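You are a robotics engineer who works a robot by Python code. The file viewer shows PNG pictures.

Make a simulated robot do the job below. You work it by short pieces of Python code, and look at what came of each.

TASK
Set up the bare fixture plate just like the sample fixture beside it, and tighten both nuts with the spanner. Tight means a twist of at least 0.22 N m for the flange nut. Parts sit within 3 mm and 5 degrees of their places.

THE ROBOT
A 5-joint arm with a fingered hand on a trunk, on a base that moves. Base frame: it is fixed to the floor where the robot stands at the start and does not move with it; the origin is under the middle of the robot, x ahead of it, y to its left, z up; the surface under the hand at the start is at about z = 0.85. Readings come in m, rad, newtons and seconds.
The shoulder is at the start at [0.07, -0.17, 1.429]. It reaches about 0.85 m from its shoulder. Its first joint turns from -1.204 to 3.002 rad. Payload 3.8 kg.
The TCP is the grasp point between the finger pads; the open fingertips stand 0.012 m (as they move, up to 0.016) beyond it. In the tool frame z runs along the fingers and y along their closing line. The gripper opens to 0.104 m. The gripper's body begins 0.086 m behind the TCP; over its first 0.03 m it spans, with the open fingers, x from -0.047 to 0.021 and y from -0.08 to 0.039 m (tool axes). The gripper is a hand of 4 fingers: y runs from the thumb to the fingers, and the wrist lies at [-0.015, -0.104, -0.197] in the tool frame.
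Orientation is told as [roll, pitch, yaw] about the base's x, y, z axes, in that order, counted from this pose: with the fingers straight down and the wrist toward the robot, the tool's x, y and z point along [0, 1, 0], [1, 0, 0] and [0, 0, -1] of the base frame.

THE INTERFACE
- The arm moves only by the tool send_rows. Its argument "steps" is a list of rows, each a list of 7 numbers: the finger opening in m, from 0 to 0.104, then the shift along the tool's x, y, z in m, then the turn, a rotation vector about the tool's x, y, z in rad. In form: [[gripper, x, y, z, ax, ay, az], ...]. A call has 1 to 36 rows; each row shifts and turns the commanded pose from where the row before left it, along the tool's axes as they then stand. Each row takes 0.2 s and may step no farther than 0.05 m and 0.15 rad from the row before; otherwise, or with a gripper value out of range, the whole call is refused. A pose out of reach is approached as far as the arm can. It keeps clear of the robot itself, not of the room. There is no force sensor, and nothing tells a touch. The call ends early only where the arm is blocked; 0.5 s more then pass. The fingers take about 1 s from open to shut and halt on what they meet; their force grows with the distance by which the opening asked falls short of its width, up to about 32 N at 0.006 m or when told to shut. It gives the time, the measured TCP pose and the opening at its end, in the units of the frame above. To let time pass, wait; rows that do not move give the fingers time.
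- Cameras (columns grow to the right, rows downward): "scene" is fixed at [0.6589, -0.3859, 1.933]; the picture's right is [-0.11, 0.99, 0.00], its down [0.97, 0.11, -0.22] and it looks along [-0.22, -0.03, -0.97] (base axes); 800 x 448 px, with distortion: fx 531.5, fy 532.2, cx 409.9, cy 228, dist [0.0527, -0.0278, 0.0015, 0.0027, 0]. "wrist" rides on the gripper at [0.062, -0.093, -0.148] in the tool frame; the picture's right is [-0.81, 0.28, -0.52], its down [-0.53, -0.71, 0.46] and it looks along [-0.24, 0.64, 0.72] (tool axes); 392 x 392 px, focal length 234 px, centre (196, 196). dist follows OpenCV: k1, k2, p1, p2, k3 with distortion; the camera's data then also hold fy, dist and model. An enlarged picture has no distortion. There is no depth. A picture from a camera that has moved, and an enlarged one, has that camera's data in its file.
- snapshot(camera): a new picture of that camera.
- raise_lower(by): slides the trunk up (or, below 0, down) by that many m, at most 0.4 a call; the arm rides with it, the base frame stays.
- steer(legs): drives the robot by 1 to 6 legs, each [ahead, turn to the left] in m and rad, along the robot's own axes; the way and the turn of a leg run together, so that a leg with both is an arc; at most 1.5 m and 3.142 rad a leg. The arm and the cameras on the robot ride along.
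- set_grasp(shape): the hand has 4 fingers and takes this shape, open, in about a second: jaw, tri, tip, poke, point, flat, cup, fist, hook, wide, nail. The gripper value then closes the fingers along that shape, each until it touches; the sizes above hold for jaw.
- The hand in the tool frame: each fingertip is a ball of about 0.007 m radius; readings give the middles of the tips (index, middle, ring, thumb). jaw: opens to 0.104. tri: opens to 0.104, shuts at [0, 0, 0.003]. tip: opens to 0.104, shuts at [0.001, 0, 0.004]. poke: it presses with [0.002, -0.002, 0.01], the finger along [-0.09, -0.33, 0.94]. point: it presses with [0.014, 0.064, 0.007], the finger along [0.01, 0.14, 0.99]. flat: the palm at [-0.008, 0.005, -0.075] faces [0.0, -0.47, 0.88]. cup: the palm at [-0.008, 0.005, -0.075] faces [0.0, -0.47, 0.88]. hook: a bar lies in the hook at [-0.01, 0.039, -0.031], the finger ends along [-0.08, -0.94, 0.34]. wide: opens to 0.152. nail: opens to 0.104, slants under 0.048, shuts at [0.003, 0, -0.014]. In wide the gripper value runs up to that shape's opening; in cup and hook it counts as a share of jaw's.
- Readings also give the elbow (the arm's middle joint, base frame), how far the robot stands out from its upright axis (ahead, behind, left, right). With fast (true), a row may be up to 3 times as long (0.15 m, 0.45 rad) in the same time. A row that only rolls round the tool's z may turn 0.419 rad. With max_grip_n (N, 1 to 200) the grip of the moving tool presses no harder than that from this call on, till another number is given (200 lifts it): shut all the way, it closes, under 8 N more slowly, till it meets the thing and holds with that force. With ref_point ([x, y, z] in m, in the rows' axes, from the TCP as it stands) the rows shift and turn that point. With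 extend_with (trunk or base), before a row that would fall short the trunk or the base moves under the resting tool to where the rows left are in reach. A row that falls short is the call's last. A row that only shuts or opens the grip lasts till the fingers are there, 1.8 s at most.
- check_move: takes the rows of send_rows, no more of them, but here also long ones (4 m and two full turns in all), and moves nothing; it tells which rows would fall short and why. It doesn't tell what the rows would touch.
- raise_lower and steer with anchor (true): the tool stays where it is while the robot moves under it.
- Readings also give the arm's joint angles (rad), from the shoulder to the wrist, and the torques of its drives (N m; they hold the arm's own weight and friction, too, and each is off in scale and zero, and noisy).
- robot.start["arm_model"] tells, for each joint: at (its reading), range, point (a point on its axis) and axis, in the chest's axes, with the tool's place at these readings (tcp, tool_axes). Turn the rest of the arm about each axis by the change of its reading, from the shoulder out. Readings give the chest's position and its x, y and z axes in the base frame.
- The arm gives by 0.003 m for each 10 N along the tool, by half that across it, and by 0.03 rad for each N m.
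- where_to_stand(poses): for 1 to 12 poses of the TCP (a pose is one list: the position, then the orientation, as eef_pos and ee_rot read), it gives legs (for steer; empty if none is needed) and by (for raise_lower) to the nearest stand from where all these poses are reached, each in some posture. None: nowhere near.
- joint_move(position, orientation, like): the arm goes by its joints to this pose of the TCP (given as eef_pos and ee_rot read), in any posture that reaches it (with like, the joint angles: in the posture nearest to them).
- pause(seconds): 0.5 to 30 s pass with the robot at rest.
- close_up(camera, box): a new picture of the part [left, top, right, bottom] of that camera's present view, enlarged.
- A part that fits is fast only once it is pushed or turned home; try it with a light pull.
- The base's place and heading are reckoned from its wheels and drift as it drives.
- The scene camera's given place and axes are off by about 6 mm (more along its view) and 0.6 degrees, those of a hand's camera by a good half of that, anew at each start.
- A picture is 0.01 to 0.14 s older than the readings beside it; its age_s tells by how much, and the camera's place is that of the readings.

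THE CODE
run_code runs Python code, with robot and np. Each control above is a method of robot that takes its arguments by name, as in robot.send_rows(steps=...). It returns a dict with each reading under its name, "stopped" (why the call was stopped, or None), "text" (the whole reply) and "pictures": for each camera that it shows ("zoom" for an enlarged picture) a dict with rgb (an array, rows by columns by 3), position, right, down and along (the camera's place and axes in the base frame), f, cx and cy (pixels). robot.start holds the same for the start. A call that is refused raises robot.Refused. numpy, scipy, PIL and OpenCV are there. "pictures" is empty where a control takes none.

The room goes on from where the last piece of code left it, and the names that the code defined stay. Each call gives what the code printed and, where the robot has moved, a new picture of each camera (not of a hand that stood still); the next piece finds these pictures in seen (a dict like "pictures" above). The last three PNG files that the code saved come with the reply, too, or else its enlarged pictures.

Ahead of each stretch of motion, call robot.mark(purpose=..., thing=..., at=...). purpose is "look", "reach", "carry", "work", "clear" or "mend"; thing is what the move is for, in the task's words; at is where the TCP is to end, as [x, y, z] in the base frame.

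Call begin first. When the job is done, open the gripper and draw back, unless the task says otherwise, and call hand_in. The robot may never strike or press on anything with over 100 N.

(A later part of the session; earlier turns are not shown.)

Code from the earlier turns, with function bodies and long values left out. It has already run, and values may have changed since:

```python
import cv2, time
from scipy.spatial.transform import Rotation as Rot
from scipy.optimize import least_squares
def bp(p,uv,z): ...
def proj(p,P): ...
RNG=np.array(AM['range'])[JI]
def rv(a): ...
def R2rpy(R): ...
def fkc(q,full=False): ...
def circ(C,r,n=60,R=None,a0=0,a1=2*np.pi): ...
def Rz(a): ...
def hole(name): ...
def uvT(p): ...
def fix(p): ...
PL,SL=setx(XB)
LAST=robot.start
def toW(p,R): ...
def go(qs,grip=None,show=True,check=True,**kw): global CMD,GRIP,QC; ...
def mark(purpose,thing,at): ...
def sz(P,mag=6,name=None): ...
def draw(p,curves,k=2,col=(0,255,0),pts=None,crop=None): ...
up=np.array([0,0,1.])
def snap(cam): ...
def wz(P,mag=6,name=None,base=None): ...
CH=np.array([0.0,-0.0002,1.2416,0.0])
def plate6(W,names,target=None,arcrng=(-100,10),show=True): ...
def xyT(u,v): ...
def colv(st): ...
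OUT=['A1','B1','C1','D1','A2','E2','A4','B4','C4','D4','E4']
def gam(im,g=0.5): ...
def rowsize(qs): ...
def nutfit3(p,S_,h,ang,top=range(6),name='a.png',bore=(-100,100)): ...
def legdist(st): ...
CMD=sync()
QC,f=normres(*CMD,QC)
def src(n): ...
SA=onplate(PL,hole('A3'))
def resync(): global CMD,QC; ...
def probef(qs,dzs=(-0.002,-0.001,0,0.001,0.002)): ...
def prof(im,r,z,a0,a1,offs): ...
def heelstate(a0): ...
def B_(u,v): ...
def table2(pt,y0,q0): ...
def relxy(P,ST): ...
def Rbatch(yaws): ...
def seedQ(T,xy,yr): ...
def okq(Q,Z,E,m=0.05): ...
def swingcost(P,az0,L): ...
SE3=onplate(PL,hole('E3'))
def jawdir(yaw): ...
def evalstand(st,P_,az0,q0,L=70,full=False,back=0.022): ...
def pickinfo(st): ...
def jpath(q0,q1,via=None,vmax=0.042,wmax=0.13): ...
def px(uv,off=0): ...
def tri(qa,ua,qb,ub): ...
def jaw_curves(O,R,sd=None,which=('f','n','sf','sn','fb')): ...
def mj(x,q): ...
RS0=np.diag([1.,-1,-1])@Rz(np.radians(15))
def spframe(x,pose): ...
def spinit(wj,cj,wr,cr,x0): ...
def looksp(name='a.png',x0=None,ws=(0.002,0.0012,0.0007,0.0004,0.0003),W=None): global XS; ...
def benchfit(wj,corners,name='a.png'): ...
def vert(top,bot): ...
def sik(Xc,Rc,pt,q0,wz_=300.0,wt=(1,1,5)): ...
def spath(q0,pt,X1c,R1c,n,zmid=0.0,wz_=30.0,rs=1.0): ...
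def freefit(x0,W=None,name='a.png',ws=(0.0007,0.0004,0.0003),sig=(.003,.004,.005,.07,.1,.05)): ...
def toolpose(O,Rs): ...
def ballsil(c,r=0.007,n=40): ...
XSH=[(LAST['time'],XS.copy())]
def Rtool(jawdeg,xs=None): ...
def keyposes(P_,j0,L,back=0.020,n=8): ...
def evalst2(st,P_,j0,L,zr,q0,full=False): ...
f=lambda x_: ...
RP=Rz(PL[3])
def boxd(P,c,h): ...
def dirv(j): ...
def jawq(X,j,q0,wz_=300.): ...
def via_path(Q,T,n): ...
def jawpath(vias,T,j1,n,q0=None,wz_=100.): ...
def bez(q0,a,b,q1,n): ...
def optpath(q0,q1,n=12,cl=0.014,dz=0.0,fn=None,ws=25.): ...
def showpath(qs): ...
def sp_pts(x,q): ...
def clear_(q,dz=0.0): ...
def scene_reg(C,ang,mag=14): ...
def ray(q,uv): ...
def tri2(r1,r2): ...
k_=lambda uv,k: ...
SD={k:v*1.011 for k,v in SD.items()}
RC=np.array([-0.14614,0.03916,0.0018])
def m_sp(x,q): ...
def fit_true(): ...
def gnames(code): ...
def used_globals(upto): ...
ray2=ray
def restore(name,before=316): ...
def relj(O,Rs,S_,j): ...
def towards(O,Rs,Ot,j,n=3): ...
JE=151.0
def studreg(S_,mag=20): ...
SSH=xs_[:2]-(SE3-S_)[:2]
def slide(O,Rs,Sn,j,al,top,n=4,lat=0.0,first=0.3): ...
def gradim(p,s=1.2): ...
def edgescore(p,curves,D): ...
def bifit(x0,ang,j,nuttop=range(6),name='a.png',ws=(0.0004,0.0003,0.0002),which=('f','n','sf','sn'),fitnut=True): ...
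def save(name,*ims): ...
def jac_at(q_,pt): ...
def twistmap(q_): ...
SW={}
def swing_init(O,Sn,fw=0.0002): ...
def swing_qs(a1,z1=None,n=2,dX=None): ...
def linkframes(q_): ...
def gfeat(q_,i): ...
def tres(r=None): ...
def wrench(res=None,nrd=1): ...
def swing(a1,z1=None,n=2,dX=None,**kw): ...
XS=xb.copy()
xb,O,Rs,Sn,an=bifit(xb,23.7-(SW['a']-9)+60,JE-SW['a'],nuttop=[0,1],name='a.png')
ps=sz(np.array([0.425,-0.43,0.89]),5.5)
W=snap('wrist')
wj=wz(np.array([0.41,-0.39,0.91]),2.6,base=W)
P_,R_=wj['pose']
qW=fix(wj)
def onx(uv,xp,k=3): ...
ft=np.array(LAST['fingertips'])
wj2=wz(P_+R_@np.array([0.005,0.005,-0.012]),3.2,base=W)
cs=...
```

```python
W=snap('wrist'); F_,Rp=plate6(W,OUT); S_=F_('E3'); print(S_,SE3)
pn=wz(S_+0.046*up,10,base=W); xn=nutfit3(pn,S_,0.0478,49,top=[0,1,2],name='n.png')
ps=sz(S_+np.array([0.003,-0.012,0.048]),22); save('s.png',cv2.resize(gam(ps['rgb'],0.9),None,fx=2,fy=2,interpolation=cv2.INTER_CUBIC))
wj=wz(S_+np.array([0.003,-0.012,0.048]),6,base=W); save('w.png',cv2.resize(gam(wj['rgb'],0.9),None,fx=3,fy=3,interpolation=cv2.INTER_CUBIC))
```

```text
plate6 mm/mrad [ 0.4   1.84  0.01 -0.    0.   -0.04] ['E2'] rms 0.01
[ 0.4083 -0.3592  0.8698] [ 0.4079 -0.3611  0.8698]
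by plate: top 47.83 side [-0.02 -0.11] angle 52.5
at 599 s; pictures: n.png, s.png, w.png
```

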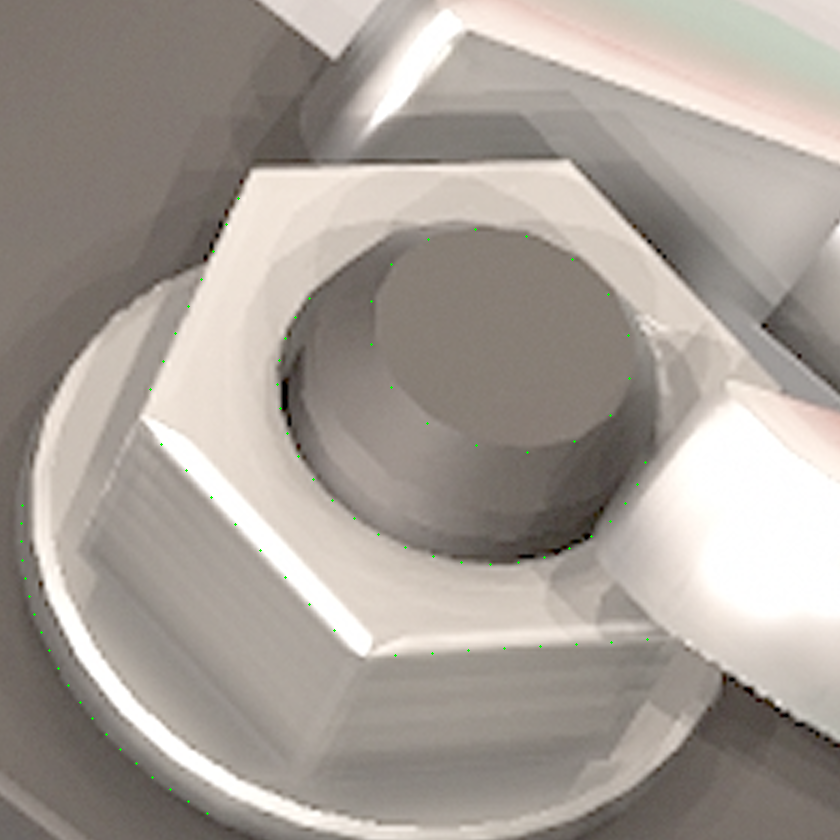

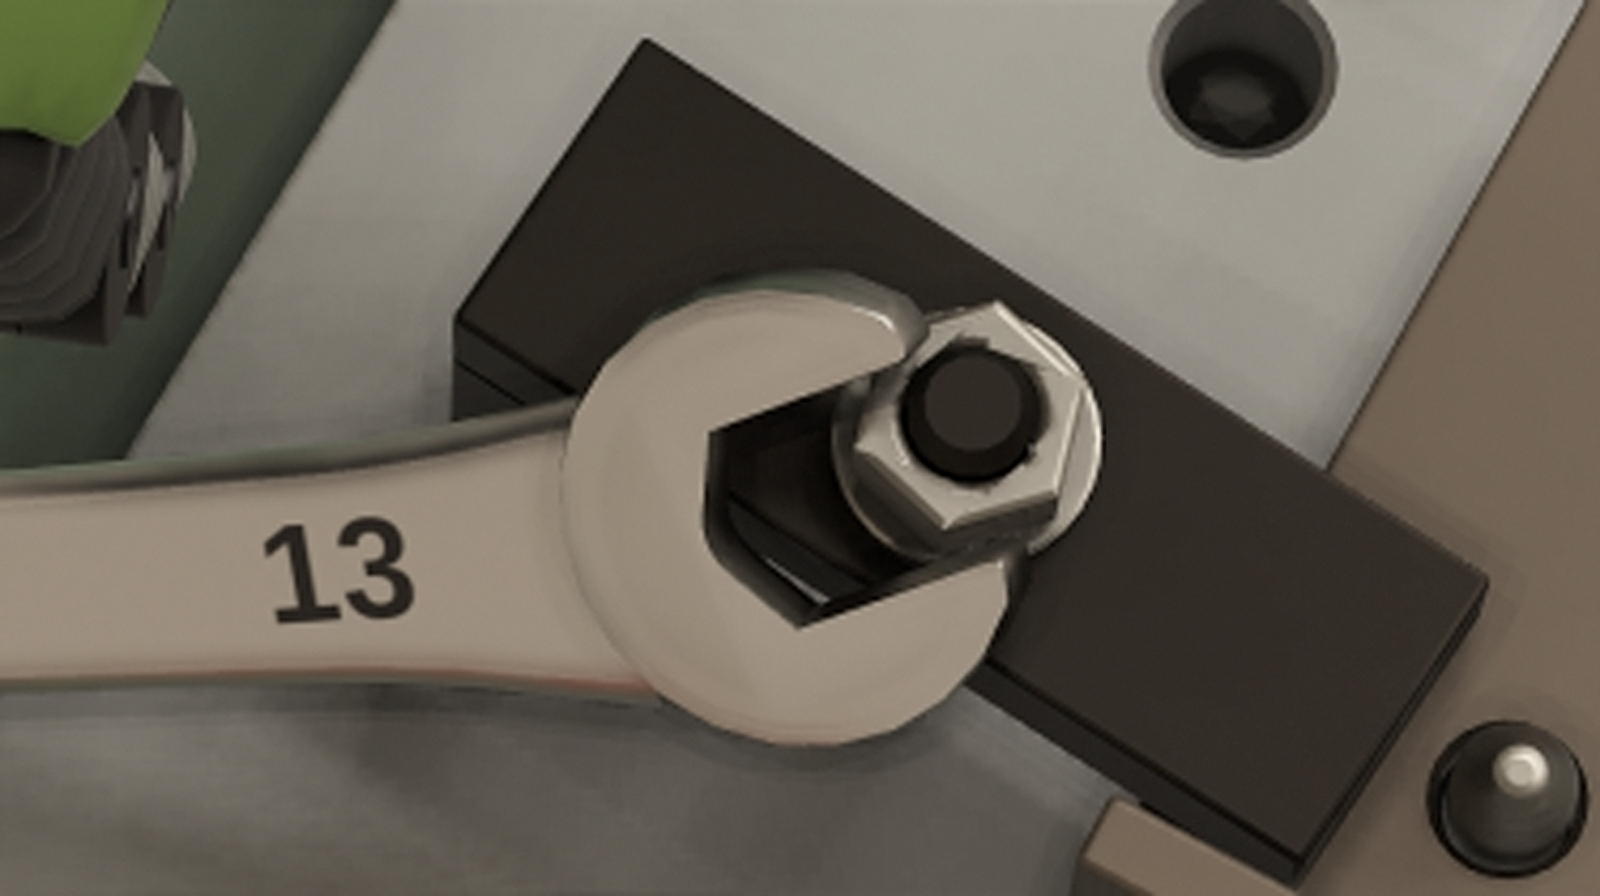

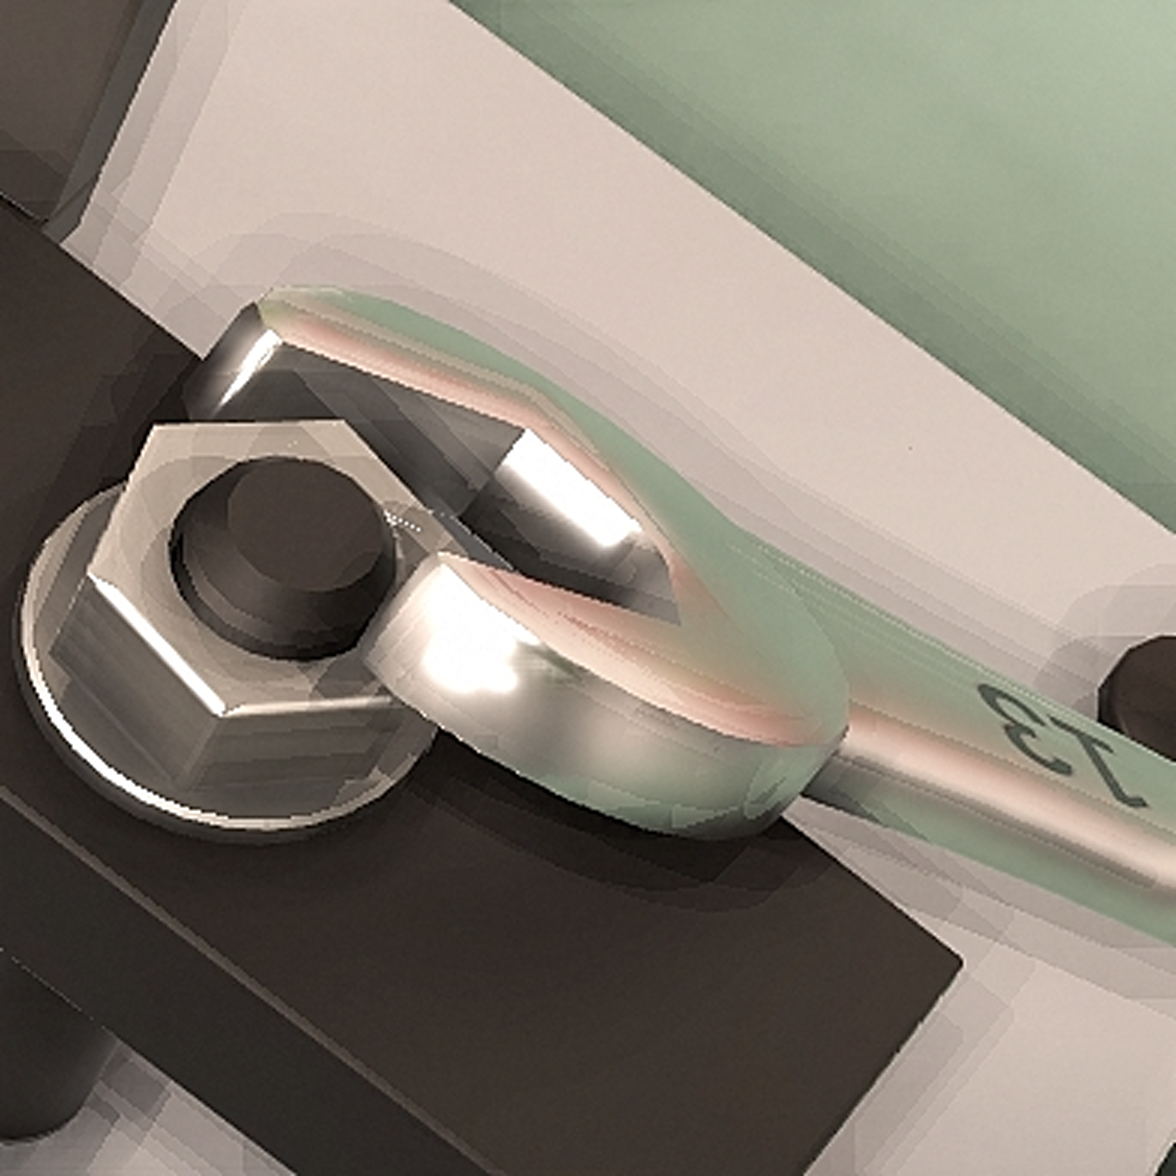

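```python
NUTE=52.5; Cn_=S_+xn[:3]; xs_,im=scene_reg(Cn_,NUTE); print('scene shift',xs_[:2]*1e3,np.degrees(xs_[2])%60)
shw=np.r_[xs_[:2],0]
qS=fix(ps); qW=fix(wj)
pr=sz(np.array([0.435,-0.51,0.857]),16); qR=fix(pr)
cw=[(277,335),(525,428),(678,623),(440,553)]; cs_=[(1003,560),(798,628),(708,433),(903,362)]
g_=SD['g']/2; MP4=np.array([[SD['b'],-g_,0],[-SD['a'],-g_,0],[-SD['a'],g_,0],[SD['b'],g_,0]])
for a_,b_ in zip(cw,cs_):
    o2,d2=ray2(qS,k_(b_,2)); X,e=tri2(ray2(qW,k_(a_,3)),(o2-shw,d2)); print(X,round(e*1e3,2))
save('s.png',cv2.resize(gam(pr['rgb'],0.9),None,fx=2,fy=2,interpolation=cv2.INTER_CUBIC))
```

```text
scene shift [0.6455 0.232 ] 52.45942119529812
[ 0.417  -0.3576  0.9201] 1.71
[ 0.4212 -0.3693  0.9132] 2.14
[ 0.4107 -0.3762  0.9177] 2.28
[ 0.4064 -0.3649  0.9242] 1.98
at 599 s; pictures: s.png
```

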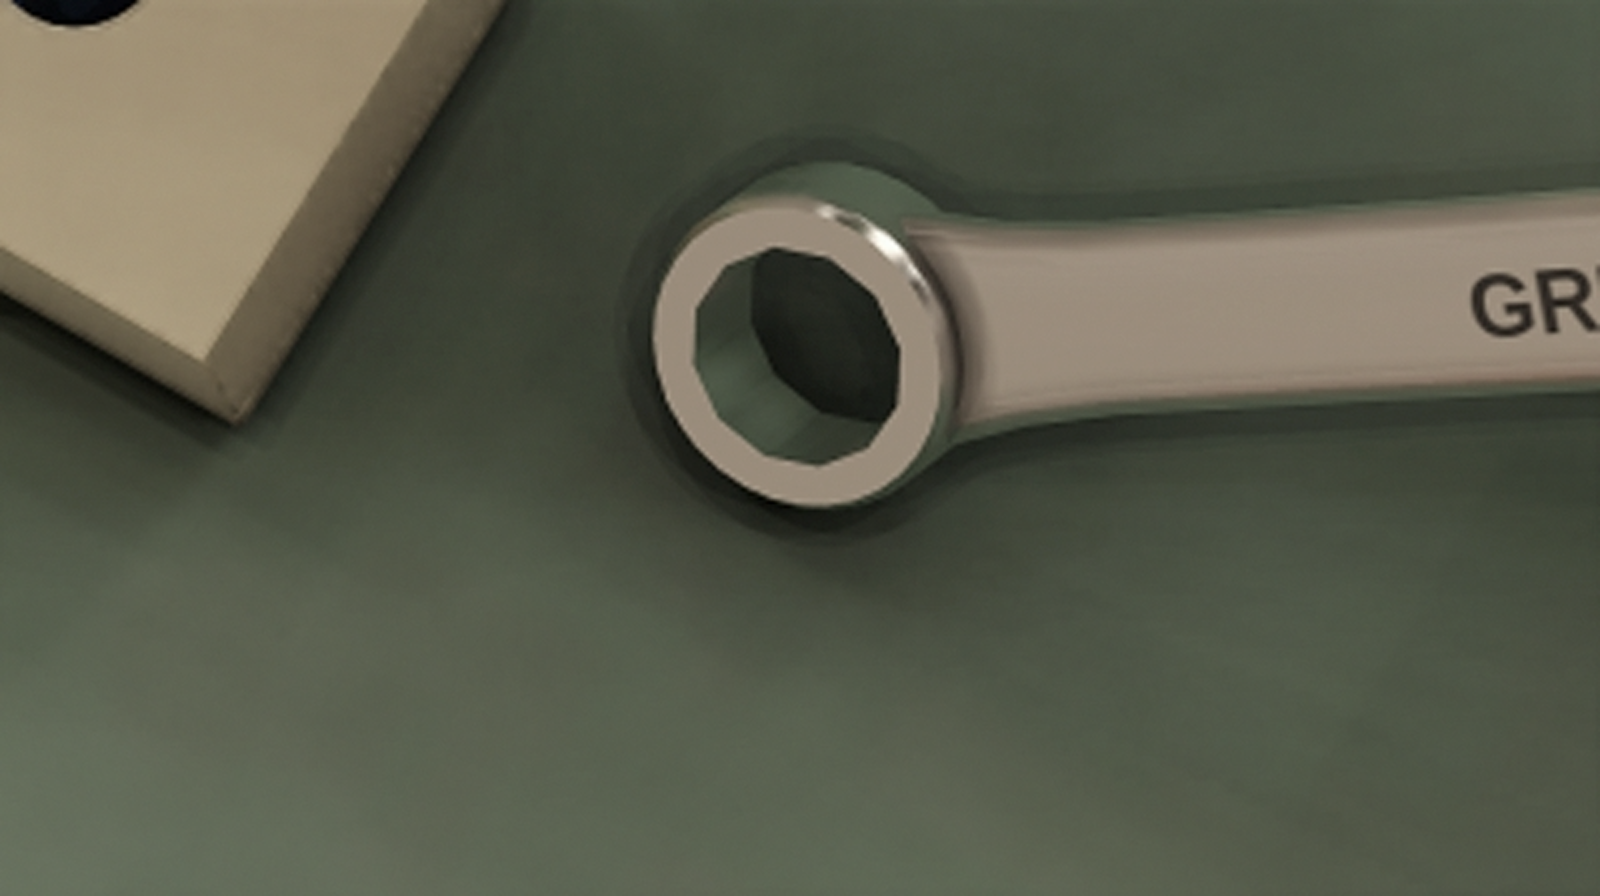

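```python
dW=np.r_[(Cn_-SE3)[:2],S_[2]-SE3[2]]; shs=np.r_[SSH,0]
def lean_res(x):
    O_,R_=x[:3],rv(x[3:]); P4=O_+MP4@R_.T; rc=O_+R_@RC; rb=rc-0.0085*R_[:,2]
    low=rb[2]-0.0105*np.sqrt(1-R_[2,2]**2)
    return np.r_[((proj(qW,P4+dW)-[k_(a_,3) for a_ in cw])/2.5).ravel(),((proj(qS,P4+shs)-[k_(a_,2) for a_ in cs_])/2.5).ravel(),(proj(qR,rc+shs)-k_((797,356),2))/2,(proj(qR,rb+shs)-proj(qR,rc+shs)-np.array([57,-43])/2)/2,(low-0.8502)/0.0006]
s=least_squares(lean_res,np.r_[0.413,-0.371,0.917,Rot.from_euler('ZYX',[110,-25,15],degrees=True).as_rotvec()],x_scale=[.001]*3+[.01]*3); print(s.fun.round(1))
OL,RL=s.x[:3].copy(),rv(s.x[3:]); hd=-(RL@RC); hd[:]=RL@np.r_[-RC[:2],0]/np.linalg.norm(RC[:2]); side=np.cross(RL[:,2],hd)
print('jaw',OL,'ring',OL+RL@RC,'handle az',np.degrees(np.arctan2(hd[1],hd[0])),'slope',np.degrees(np.arcsin(hd[2])),'roll',np.degrees(np.arcsin(side[2])),'normal',RL[:,2],np.degrees(np.arccos(RL[2,2])))
p2=sz(OL+0.5*RL@RC,5.5); hl=lambda y:OL+np.outer(np.linspace(0.02,0.135,24),-hd)+y*side
save('s.png',draw(dict(p2,rgb=gam(p2['rgb'],0.9)),[hl(0.0055),hl(-0.0055),circ(OL+RL@RC,0.00734,12,RL)]+jaw_curves(OL,RL,which=('f','n','sf','sn'))))
```

```text
[-0.4  0.4 -0.3  0.   0.8  0.3 -0.5 -0.9 -1.2  0.1 -0.   0.9 -0.2 -0.4  0.6 -0.8  0.2  0.  -1.   0.3  0. ]
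jaw [ 0.4148 -0.3697  0.9172] ring [ 0.4302 -0.5103  0.8633] handle az 95.887163014541 slope 21.43070477731398 roll 28.42481738702433 normal [ 0.5409 -0.2599  0.7999] 36.874691391554094
at 599 s; pictures: s.png
```

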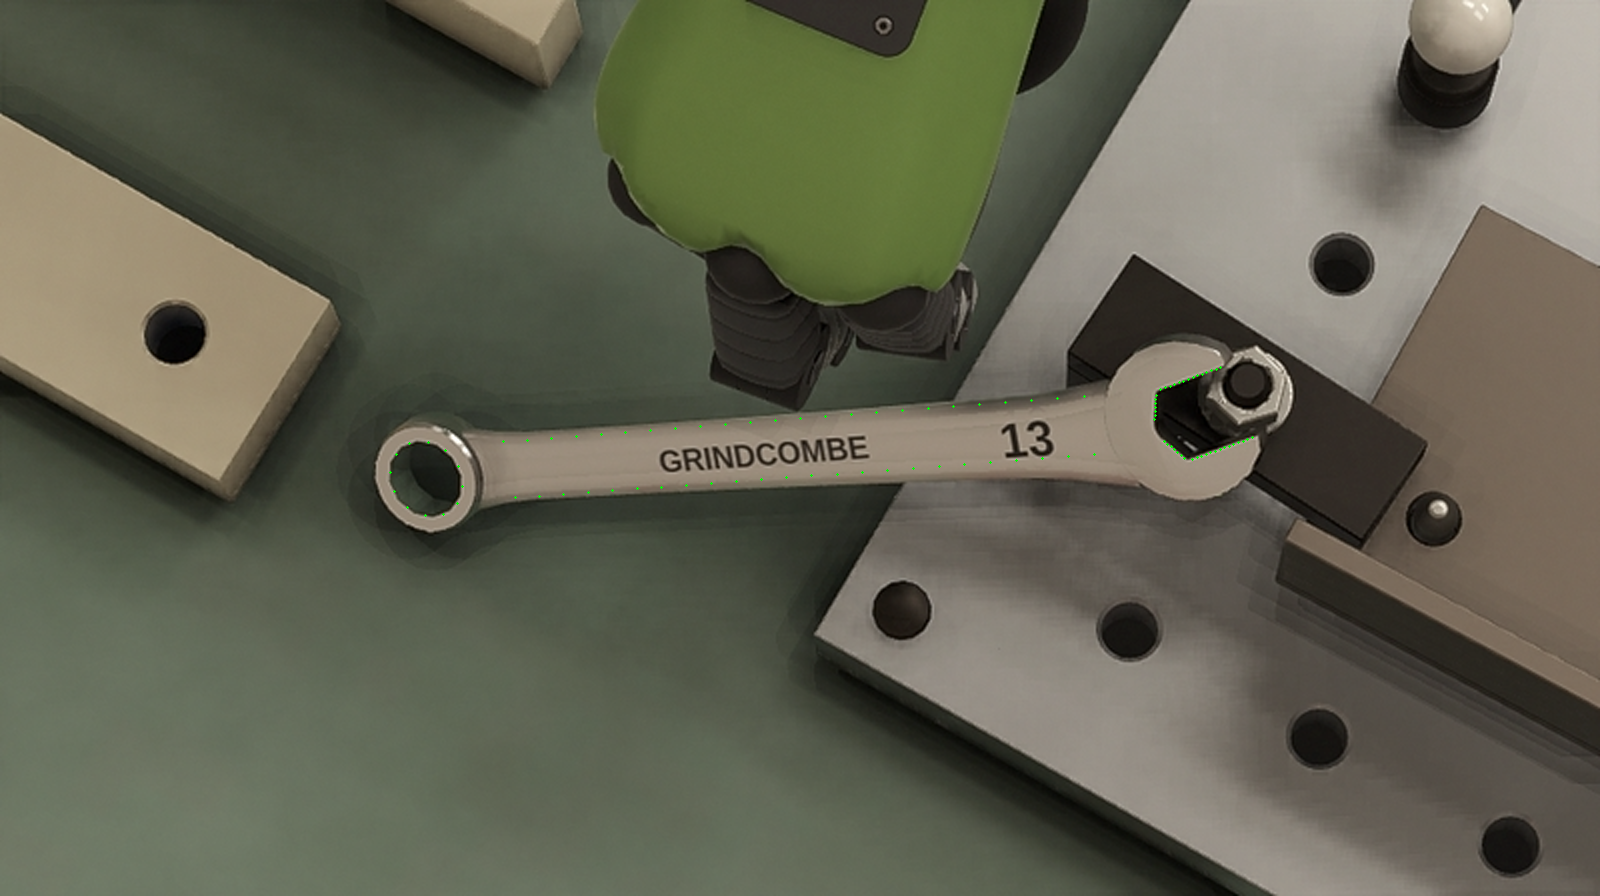

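```python
cor=bp(fix(p2),np.array([k_((817,633),2)]),PL[2])[0]; print('plate corner',RP.T@(cor-PL[:3]))
PHX,PHY=np.abs(RP.T@(cor-PL[:3]))[:2]
def grip_pose(L,zh,dr=0.0):
    Rt=np.c_[hd,np.cross(-RL[:,2],hd),-RL[:,2]]@rv([np.radians(dr),0,0]); mid=OL-0.0025*RL[:,2]-L*hd
    return mid-Rt@np.array([0,-0.0005,zh]),Rt
def tipclear(P_,R_,op):
    h=op/2+0.007; balls=np.array([[0.0095,h+0.001,0.004],[-0.0095,h+0.001,0.0035],[0,-h,0.003]]); nails=np.array([[0.0095+a,h+0.007,0.011] for a in(-.006,.006)]+[[-0.0095+a,h+0.007,0.011] for a in(-.006,.006)]+[[a,-h-0.005,0.012] for a in(-.006,.006)])
    out=[]
    for pts_,r_ in((balls,0.007),(nails,0.0)):
        X=P_+pts_@R_.T; Xp=(X-PL[:3])@RP; out+= [(boxd(Xp,np.array([0,0,-0.01]),np.array([PHX,PHY,0.01]))-r_).min(),(X[:,2]-0.850-r_).min(),(boxd(Xp,hole('E3')+[0,0,0.02],np.array([0.011,0.032,0.02]))-r_).min()]
    return (np.array(out)*1e3).round(1)
for L in (0.06,0.065,0.07,0.075,0.08,0.085,0.09,0.095):
    P_,R_=grip_pose(L,-0.003); print(L,P_,'ball plate,bench,clamp | nail',tipclear(P_,R_,0.020))
A_=Rz(CH[3]); P_,R_=grip_pose(0.08,-0.003); print(np.degrees(R2rpy(R_)))
def fullik(P_,R_,q0,st=None):
    st=CH[[0,1,3]] if st is None else st; A_=Rz(st[2]); xy=A_[:2,:2].T@(P_[:2]-st[:2])
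    def f(q_):
        p_,r_=fkc(q_); return np.r_[(p_[:2]-xy)*300,Rot.from_matrix((A_.T@R_).T@r_).as_rotvec()*3]
    s=least_squares(f,np.clip(q0,RNG[:,0]+0.031,RNG[:,1]-0.031),bounds=(RNG[:,0]+0.03,RNG[:,1]-0.03),xtol=1e-11,ftol=1e-11); return s.x,P_[2]-fkc(s.x)[0][2],np.degrees(s.fun[2:]/3)
rg=np.random.default_rng(1); sols=[]
for i in range(60):
    q_,zc,e_=fullik(P_,R_,rg.uniform(RNG[:,0],RNG[:,1]))
    if np.linalg.norm(e_)<14 and not any(np.abs(q_-s_[0]).max()<0.05 for s_ in sols): sols.append((q_,zc,e_)); print(q_.round(2),'chest',round(zc,3),e_.round(1))
```

```text
plate corner [-0.2811  0.6843 -0.4177]
0.06 [ 0.4179 -0.4237  0.8906] ball plate,bench,clamp | nail [-1.  18.8 21.3 -5.1 14.7 25.2]
0.065 [ 0.4184 -0.4283  0.8888] ball plate,bench,clamp | nail [-2.8 16.9 24.3 -6.9 12.9 27.4]
0.07 [ 0.4189 -0.4329  0.887 ] ball plate,bench,clamp | nail [-4.7 15.1 27.6 -8.7 11.1 29.8]
0.075 [ 0.4194 -0.4376  0.8851] ball plate,bench,clamp | nail [-6.5 13.3 31.2 -9.5  9.2 32.7]
0.08 [ 0.4198 -0.4422  0.8833] ball plate,bench,clamp | nail [-8.3 11.5 35.  -8.   7.4 36. ]
0.085 [ 0.4203 -0.4468  0.8815] ball plate,bench,clamp | nail [-10.2   9.6  39.   -9.8   5.6  39.6]
0.09 [ 0.4208 -0.4515  0.8796] ball plate,bench,clamp | nail [-12.    7.8  43.1  -9.1   3.8  43.5]
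0.095 [ 0.4213 -0.4561  0.8778] ball plate,bench,clamp | nail [-13.8   6.   47.3  -9.1   1.9  47.6]
[24.5485 28.4248 18.1532]
[-1.12  1.54  1.52  0.17  2.53] chest 1.364 [-2.7  3.2 -2.5]
at 599 s; pictures: none, as the robot has not moved
```

```python
o2,d2=ray2(fix(p2),k_((817,633),2)); cor=o2+d2*(PL[2]-o2[2])/d2[2]; print('plate corner',RP.T@(cor-PL[:3]))
PHX,PHY=np.abs(RP.T@(cor-PL[:3]))[:2]
for L in (0.06,0.065,0.07,0.075,0.08,0.085,0.09):
    P_,R_=grip_pose(L,-0.003); q_,zc,e_=fullik(P_,R_,np.array([-1.12,1.54,1.52,0.17,2.53]))
    print(L,'ball plate,bench,clamp | nail',tipclear(P_,R_,0.020),tipclear(P_,R_,0.028),q_.round(2),round(zc,3),e_.round(1))
for dr in (0,5,10,15,-5,-10,-15):
    P_,R_=grip_pose(0.08,-0.003,dr); q_,zc,e_=fullik(P_,R_,np.array([-1.12,1.54,1.52,0.17,2.53])); print(dr,np.degrees(R2rpy(R_)).round(0),tipclear(P_,R_,0.022),q_.round(2),round(zc,3),e_.round(1))
```

```text
plate corner [ 0.0694 -0.1295  0.    ]
0.06 ball plate,bench,clamp | nail [-0.9 18.8 21.3 -0.7 14.7 25.2] [-2.9 16.9 23.8 -2.6 12.8 27.8] [-1.12  1.58  1.56  0.14  2.57] 1.366 [-2.4  3.  -2.4]
0.065 ball plate,bench,clamp | nail [-0.3 16.9 24.3 -2.5 12.9 27.4] [-3.3 15.  26.4 -4.4 11.  30.1] [-1.12  1.57  1.55  0.15  2.56] 1.365 [-2.5  3.1 -2.4]
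0.07 ball plate,bench,clamp | nail [ 1.9 15.1 27.6 -1.8 11.1 29.8] [-0.  13.2 29.5 -3.7  9.2 32.4] [-1.12  1.56  1.54  0.16  2.55] 1.365 [-2.5  3.1 -2.4]
0.075 ball plate,bench,clamp | nail [ 0.  13.3 31.2 -0.8  9.2 32.7] [-1.9 11.4 32.8 -3.2  7.3 34.9] [-1.12  1.55  1.53  0.17  2.54] 1.365 [-2.6  3.1 -2.4]
0.08 ball plate,bench,clamp | nail [-1.4 11.5 35.  -1.   7.4 36. ] [-3.7  9.6 36.4 -3.   5.5 38. ] [-1.12  1.54  1.52  0.17  2.53] 1.364 [-2.7  3.2 -2.5]
0.085 ball plate,bench,clamp | nail [-0.   9.6 39.  -2.4  5.6 39.6] [-3.   7.7 40.2 -4.8  3.7 41.4] [-1.12  1.53  1.51  0.18  2.52] 1.364 [-2.8  3.2 -2.5]
0.09 ball plate,bench,clamp | nail [ 3.3  7.8 43.1  1.6  3.8 43.5] [ 0.8  5.9 44.1 -0.7  1.9 45.2] [-1.12  1.52  1.5   0.19  2.51] 1.363 [-2.9  3.2 -2.5]
0 [25. 28. 18.] [-2.  11.  35.3 -1.5  6.9 36.5] [-1.12  1.54  1.52  0.17  2.53] 1.364 [-2.7  3.2 -2.5]
5 [26. 33. 21.] [-2.9  9.9 34.2 -2.6  5.8 34.7] [-1.12  1.55  1.47  0.31  2.54] 1.355 [-4.1  5.  -4. ]
10 [27. 37. 23.] [-3.4  9.  33.1 -3.6  4.9 33. ] [-1.12  1.56  1.41  0.45  2.57] 1.343 [-5.   6.9 -5.6]
15 [29. 42. 26.] [-3.5  8.2 32.  -4.3  4.2 31.4] [-1.12  1.58  1.34  0.6   2.6 ] 1.326 [-5.5  8.7 -7.1]
-5 [24. 24. 16.] [-1.  12.1 36.5 -0.2  8.2 38.3] [-1.12  1.53  1.58  0.05  2.52] 1.371 [-1.1  1.3 -1. ]
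-10 [23. 19. 14.] [ 0.2 13.4 37.6  1.2  9.7 40.1] [-1.1   1.5   1.63 -0.08  2.48] 1.376 [ 0. -0.  0.]
-15 [22. 15. 12.] [ 1.5 14.7 38.7  1.2 11.3 41.9] [-1.04  1.4   1.67 -0.19  2.38] 1.382 [0. 0. 0.]
at 599 s; pictures: none, as the robot has not moved
```

```python
print(RS0,np.degrees(np.arctan2(RS0[1,0],RS0[0,0])))
q_W=fix(W); P_,R_=W['pose']
def onx2(uv,xp):
    o_,d_=ray2(q_W,uv); o_=R_.T@(o_-P_); d_=R_.T@d_; return ((o_+d_*(xp-o_[0])/d_[0])*1e3).round(1)
print('holding: DIP',[onx2(k_((573,625),3),x_) for x_ in(.0165,.018)],'IP',[onx2(k_((560,772),3),x_) for x_ in(.007,.009,.011)])
XSold=XS.copy(); st=CH[[0,1,3]].copy()
for L in (0.07,0.088):
  for ro in (0,5):
    XS=np.r_[L,-0.001,-0.0055,np.radians(ro),0,0]
    for j0 in (112.5,):
        best=min((evalst2(st,SE3,j0,15,zr,QC),zr) for zr in np.arange(-0.53,-0.44,0.005)); E,Qs=evalst2(st,SE3,j0,15,best[1],QC,full=True); print(L,ro,j0,np.round(best,3),Qs[0].round(2),Qs[5].round(2))
XS=XSold.copy()
```

```text
[[ 0.9659 -0.2588  0.    ]
 [-0.2588 -0.9659  0.    ]
 [ 0.      0.     -1.    ]] -14.999999999999998
holding: DIP [array([ 16.5,  13.1, -13.2]), array([ 18. ,   9.5, -17.8])] IP [array([  7. , -24. , -13.6]), array([  9. , -26.5, -18.5]), array([ 11. , -29.1, -23.5])]
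0.07 0 112.5 [ 1.661 -0.53 ] [-0.62  0.87  1.8  -0.93  1.52] [-0.55  0.78  1.85 -1.18  1.63]
0.07 5 112.5 [ 1.632 -0.47 ] [-0.79  1.14  2.   -1.05  1.82] [-0.65  0.95  2.06 -1.34  1.8 ]
0.088 0 112.5 [ 1.309 -0.53 ] [-0.68  0.92  1.79 -0.88  1.59] [-0.62  0.82  1.86 -1.15  1.69]
0.088 5 112.5 [ 3.054 -0.49 ] [-0.8   1.11  1.93 -0.97  1.79] [-0.69  0.94  2.   -1.26  1.81]
at 599 s; pictures: none, as the robot has not moved
```

```python
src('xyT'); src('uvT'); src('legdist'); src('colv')
import time
def optstand(Sx,j0,Lsw,inits,q0,maxiter=60):
    res=[]
    for u_,v_,h_,zr in inits:
        def f(x):
            st_=x[:3]; E,Qs=evalst2(st_,Sx,j0,Lsw,x[3],q0,full=True)
            return np.r_[E[:7,:2].ravel(),E[:7,2]*0.5,E[:7,3],max(0,0.29-legdist(st_))*1000,max(0,colv(st_)+0.047)*1000,max(0,x[3]+0.215)*1000,max(0,-0.565-x[3])*1000]
        x0=np.r_[xyT(np.array([u_,v_])) if False else uv2xy(u_,v_),np.radians(h_),zr]
        s=least_squares(f,x0,x_scale=[.02,.02,.05,.02],max_nfev=maxiter,diff_step=1e-4); E,Qs=evalst2(s.x[:3],Sx,j0,Lsw,s.x[3],q0,full=True)
        res.append((np.linalg.norm(E[:7],axis=1).max(),s.x,Qs)); print('max tilt %.1f'%res[-1][0],'uv',uvT(s.x).round(3),'h %.1f zr %.3f'%(np.degrees(s.x[2]),s.x[3]),'leg %.3f col %.3f'%(legdist(s.x[:3]),colv(s.x[:3])),Qs[0].round(2),Qs[5].round(2))
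    return res
```

```text
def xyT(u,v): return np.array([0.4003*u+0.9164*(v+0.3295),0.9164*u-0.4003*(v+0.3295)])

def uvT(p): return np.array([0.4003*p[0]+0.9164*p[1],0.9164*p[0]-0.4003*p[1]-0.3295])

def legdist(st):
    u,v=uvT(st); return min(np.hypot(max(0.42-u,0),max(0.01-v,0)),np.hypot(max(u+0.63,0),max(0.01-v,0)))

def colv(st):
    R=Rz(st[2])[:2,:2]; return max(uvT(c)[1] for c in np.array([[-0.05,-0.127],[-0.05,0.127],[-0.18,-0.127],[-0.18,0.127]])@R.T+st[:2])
at 599 s; pictures: none, as the robot has not moved
```

```python
uv2xy=xyT; t0=time.time()
for L,ro in ((0.07,2),(0.085,2)):
    XS=np.r_[L,-0.001,-0.002,np.radians(ro),0,0]; print(L,ro)
    optstand(SA,236,45,[(0.10,-0.40,15,-0.25),(0.02,-0.40,25,-0.25)],np.array([-1.0,2.3,1.2,1.25,0.85]),maxiter=25); print(time.time()-t0)
XS=XSold.copy()
for L in (0.06,0.065,0.07,0.075,0.08,0.085,0.09):
  for dr in (0,-3):
    P_,R_=grip_pose(L,0.0005,dr); q_,zc,e_=fullik(P_,R_,np.array([-1.12,1.54,1.52,0.17,2.53]))
    print(L,dr,'ball plate,bench,clamp | nail',tipclear(P_,R_,0.020),q_.round(2),round(zc,3),e_.round(1))
```

```text
0.07 2
max tilt 1.8 uv [ 0.085 -0.442] h 23.2 zr -0.215 leg 0.563 col -0.384 [-1.12  2.26  0.76  1.75  0.54] [-0.88  2.01  0.86  1.4   1.14]
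max tilt 1.9 uv [ 0.085 -0.442] h 23.1 zr -0.215 leg 0.562 col -0.384 [-1.12  2.26  0.76  1.75  0.54] [-0.88  2.01  0.87  1.4   1.14]
17.865302085876465
0.085 2
max tilt 1.8 uv [ 0.069 -0.443] h 27.8 zr -0.215 leg 0.573 col -0.375 [-1.12  2.2   0.72  1.76  0.57] [-0.9   1.96  0.77  1.45  1.15]
max tilt 1.8 uv [ 0.069 -0.443] h 27.8 zr -0.215 leg 0.574 col -0.375 [-1.12  2.2   0.72  1.76  0.57] [-0.9   1.96  0.77  1.45  1.15]
36.49940729141235
0.06 0 ball plate,bench,clamp | nail [ 1.9 21.6 23.4  2.1 17.5 27.3] [-1.12  1.58  1.55  0.15  2.57] 1.368 [-2.4  3.  -2.4]
0.06 -3 ball plate,bench,clamp | nail [ 2.6 22.3 24.1  2.2 18.3 28.4] [-1.12  1.58  1.59  0.07  2.57] 1.372 [-1.6  1.9 -1.5]
0.065 0 ball plate,bench,clamp | nail [ 1.8 19.7 26.3  0.3 15.7 29.5] [-1.12  1.57  1.54  0.16  2.56] 1.368 [-2.5  3.1 -2.4]
0.065 -3 ball plate,bench,clamp | nail [ 2.3 20.5 27.   1.1 16.5 30.7] [-1.12  1.57  1.58  0.08  2.55] 1.372 [-1.6  2.  -1.5]
0.07 0 ball plate,bench,clamp | nail [ 3.7 17.9 29.6  0.9 13.9 31.9] [-1.12  1.56  1.54  0.16  2.55] 1.367 [-2.5  3.1 -2.4]
0.07 -3 ball plate,bench,clamp | nail [ 4.1 18.6 30.3  0.6 14.7 33. ] [-1.12  1.56  1.57  0.09  2.54] 1.372 [-1.7  2.  -1.5]
0.075 0 ball plate,bench,clamp | nail [ 2.8 16.1 33.2 -0.7 12.  34.8] [-1.12  1.55  1.53  0.17  2.54] 1.367 [-2.6  3.1 -2.4]
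0.075 -3 ball plate,bench,clamp | nail [ 3.5 16.8 33.8 -0.  12.8 35.8] [-1.12  1.54  1.56  0.1   2.53] 1.372 [-1.7  2.  -1.6]
0.08 0 ball plate,bench,clamp | nail [ 1.3 14.3 36.9  1.8 10.2 38. ] [-1.12  1.54  1.52  0.18  2.53] 1.367 [-2.7  3.2 -2.5]
0.08 -3 ball plate,bench,clamp | nail [ 2.  15.  37.5  2.5 11.  39. ] [-1.12  1.53  1.55  0.1   2.52] 1.371 [-1.8  2.  -1.6]
0.085 0 ball plate,bench,clamp | nail [ 1.7 12.4 40.8 -0.1  8.4 41.5] [-1.12  1.53  1.51  0.19  2.52] 1.366 [-2.8  3.2 -2.5]
0.085 -3 ball plate,bench,clamp | nail [ 2.2 13.1 41.4  0.7  9.2 42.4] [-1.12  1.52  1.54  0.11  2.51] 1.371 [-1.9  2.  -1.6]
0.09 0 ball plate,bench,clamp | nail [ 4.1 10.6 44.9  1.7  6.6 45.2] [-1.12  1.52  1.5   0.2   2.51] 1.366 [-2.9  3.2 -2.5]
0.09 -3 ball plate,bench,clamp | nail [ 4.4 11.3 45.4  1.4  7.3 46.1] [-1.12  1.51  1.53  0.12  2.5 ] 1.37 [-1.9  2.1 -1.6]
at 599 s; pictures: none, as the robot has not moved
```

```python
LG_=0.080; ZH=0.0005
Pg,Rg=grip_pose(LG_,ZH,-2); qg,zc,e_=fullik(Pg,Rg,np.array([-1.12,1.54,1.52,0.17,2.53])); print(qg,zc,e_,CH[2]-zc)
HP=OL+np.vstack([np.outer(np.linspace(-0.009,0.16,60),-hd)+y*side for y in(-0.006,0,0.006)])
def handpts(op):
    h=op/2+0.007; c=[]
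    for x_ in(0.0095,-0.0095): c+=[[x_,h+0.001,0.004,0.0075],[x_,h+0.004,0.008,0.005],[x_,h+0.002,-0.014,0.008],[x_,h+0.008,-0.038,0.009]]
    c+=[[0,-h,0.003,0.0075],[0,-h-0.004,0.008,0.005],[0,-h-0.014,-0.015,0.009],[0,-h-0.03,-0.04,0.012],[-0.025,-0.004,-0.066,0.008],[-0.03,0.02,-0.05,0.012],[0.062,-0.093,-0.148,0.03]]
    return np.array(c)
def hclear(q_,op,dz=0.0):
    P_,R_=toW(*fkc(q_)); c=handpts(op); X=P_+dz*up+c[:,:3]@R_.T; Xp=(X-PL[:3])@RP; e=hole('E3')
    return dict(sp=(np.linalg.norm(X[:,None]-HP[None],axis=2).min(1)-c[:,3]).min(),cl=(boxd(Xp,e+[0,0,0.025],np.array([0.011,0.032,0.026]))-c[:,3]).min(),wall=(boxd(Xp,np.array([0.0185,0,0.043]),np.array([0.002,0.061,0.018]))-c[:,3]).min(),pl=(boxd(Xp,np.array([-0.02,0,-0.01]),np.array([0.09,PHY,0.01]))-c[:,3]).min())
qs=optpath(QC,qg,12,cl=0.012,fn=lambda q_:min(hclear(q_,0.022).values()),ws=15.)
for q_ in qs:
    P_,R_=toW(*fkc(q_)); print(P_.round(4),q_.round(2),np.degrees(R2rpy(R_)).round(0),{k:round(v*1e3) for k,v in hclear(q_,0.022).items()})
print(probef(qs),rowsize(qs))
for dz in np.linspace(0,zc-CH[2],8): print(round(dz*1e3),{k:round(v*1e3,1) for k,v in hclear(qg,0.022,dz).items()})
```

```text
[-1.1219  1.535   1.5393  0.1299  2.5226] 1.3698080603561253 [-2.114   2.4069 -1.8609] 0.03519193964387468
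[ 0.3935 -0.4247  0.9196] [-0.58  0.85  2.03 -1.42  1.83] [  2.  -3. -16.] {'sp': 7, 'cl': 20, 'wall': 64, 'pl': 38}
[ 0.3968 -0.4261  0.9218] [-0.63  0.9   2.04 -1.34  1.88] [  4.  -3. -14.] {'sp': 11, 'cl': 22, 'wall': 64, 'pl': 41}
[ 0.401  -0.4276  0.9231] [-0.7   0.97  2.04 -1.24  1.94] [  6.  -3. -10.] {'sp': 13, 'cl': 24, 'wall': 63, 'pl': 43}
[ 0.4057 -0.4292  0.9225] [-0.77  1.06  2.02 -1.1   2.02] [ 8. -2. -6.] {'sp': 15, 'cl': 26, 'wall': 63, 'pl': 42}
[ 0.4107 -0.4308  0.9197] [-0.85  1.15  1.98 -0.94  2.11] [10. -0. -2.] {'sp': 15, 'cl': 29, 'wall': 62, 'pl': 38}
[ 0.4156 -0.4327  0.9156] [-0.92  1.25  1.92 -0.77  2.19] [12.  2.  2.] {'sp': 13, 'cl': 31, 'wall': 63, 'pl': 32}
[ 0.4201 -0.4347  0.9119] [-0.98  1.33  1.84 -0.58  2.28] [15.  6.  6.] {'sp': 12, 'cl': 34, 'wall': 63, 'pl': 26}
[ 0.4233 -0.4367  0.9102] [-1.03  1.41  1.76 -0.39  2.35] [17. 10. 10.] {'sp': 12, 'cl': 37, 'wall': 65, 'pl': 23}
[ 0.4248 -0.4387  0.9111] [-1.07  1.46  1.68 -0.21  2.42] [20. 15. 13.] {'sp': 12, 'cl': 38, 'wall': 66, 'pl': 22}
[ 0.4244 -0.4405  0.9144] [-1.1   1.5   1.62 -0.05  2.47] [23. 19. 15.] {'sp': 13, 'cl': 38, 'wall': 67, 'pl': 24}
[ 0.423  -0.4421  0.9185] [-1.11  1.53  1.57  0.06  2.5 ] [25. 22. 17.] {'sp': 14, 'cl': 38, 'wall': 68, 'pl': 27}
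[ 0.4217 -0.4431  0.9213] [-1.12  1.54  1.54  0.13  2.52] [27. 24. 18.] {'sp': 14, 'cl': 37, 'wall': 69, 'pl': 30}
['-2:ok', '-1:ok', '0:ok', '1:ok', '2:9, 10, 11'] (np.float64(0.0067), np.float64(0.104))
0 {'sp': np.float64(14.5), 'cl': np.float64(37.1), 'wall': np.float64(68.7), 'pl': np.float64(30.0)}
-5 {'sp': np.float64(10.7), 'cl': np.float64(37.1), 'wall': np.float64(68.7), 'pl': np.float64(25.5)}
-10 {'sp': np.float64(7.6), 'cl': np.float64(37.1), 'wall': np.float64(68.7), 'pl': np.float64(21.1)}
-15 {'sp': np.float64(4.5), 'cl': np.float64(37.1), 'wall': np.float64(68.7), 'pl': np.float64(17.0)}
-20 {'sp': np.float64(2.4), 'cl': np.float64(37.1), 'wall': np.float64(68.7), 'pl': np.float64(13.3)}
-25 {'sp': np.float64(1.9), 'cl': np.float64(37.1), 'wall': np.float64(68.9), 'pl': np.float64(9.9)}
-30 {'sp': np.float64(3.5), 'cl': np.float64(37.1), 'wall': np.float64(69.4), 'pl': np.float64(4.9)}
-35 {'sp': np.float64(5.4), 'cl': np.float64(37.1), 'wall': np.float64(70.3), 'pl': np.float64(-0.2)}
at 599 s; pictures: scene, wrist
```

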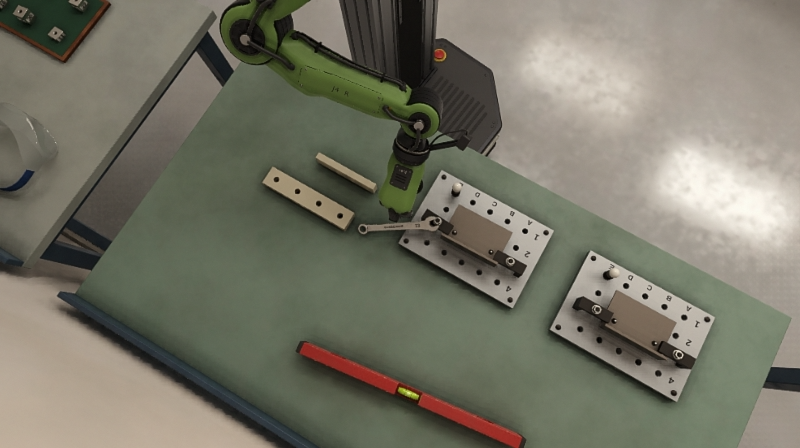

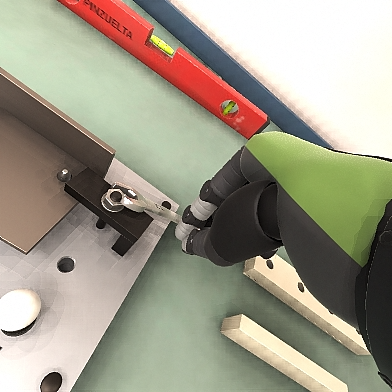

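```python
mark('mend','spanner',Pg)
go(qs,0.022); resync()
def seen_lean(name='a.png'):
    W_=snap('wrist'); F_,Rp_=plate6(W_,OUT); Sx=F_('E3')
    pn=wz(Sx+0.046*up,10,base=W_); xn_=nutfit3(pn,Sx,0.0478,NUTE,top=[0,1,2],name='n.png'); d=Sx+xn_[:3]-SE3-0.0478*up; print('seen offset mm',(d*1e3).round(2))
    return W_,d
W,dW=seen_lean()
wj=wz(OL+dW-0.035*hd,2.2,base=W); hl=lambda y:OL+dW+np.outer(np.linspace(0.02,0.135,24),-hd)+y*side
save('a.png',draw(dict(wj,rgb=gam(wj['rgb'],0.8)),[hl(0.006),hl(-0.006),circ(OL+dW+RL@RC,0.00734,12,RL)]+jaw_curves(OL+dW,RL,which=('f','n','sf','sn')),k=3)); print(LAST['fingertips'])
```

```text
t 601.9 stop None pos [ 0.4224 -0.444   0.9205] rpy [27.16 23.84 18.28] open 0.0224 err mm [ 0.6 -0.8 -0.8] deg [0.25 0.02 0.09] tq [ 3.05  6.36 -0.32  0.03  0.  ]
plate6 mm/mrad [-0.07  0.72  1.33  0.24  1.96  0.89] ['B1', 'C1', 'D1', 'E2', 'A4', 'B4', 'C4', 'D4', 'E4'] rms 0.18
by plate: top 47.66 side [ 0.12 -0.  ] angle 52.9
seen offset mm [0.12 0.69 1.24]
[[0.01, 0.0181, 0.0033], [-0.0091, 0.0183, 0.0047], [-0.0252, -0.0072, -0.0563], [0.0004, -0.0196, 0.0033]]
at 602 s; pictures: scene, wrist, n.png, a.png
```

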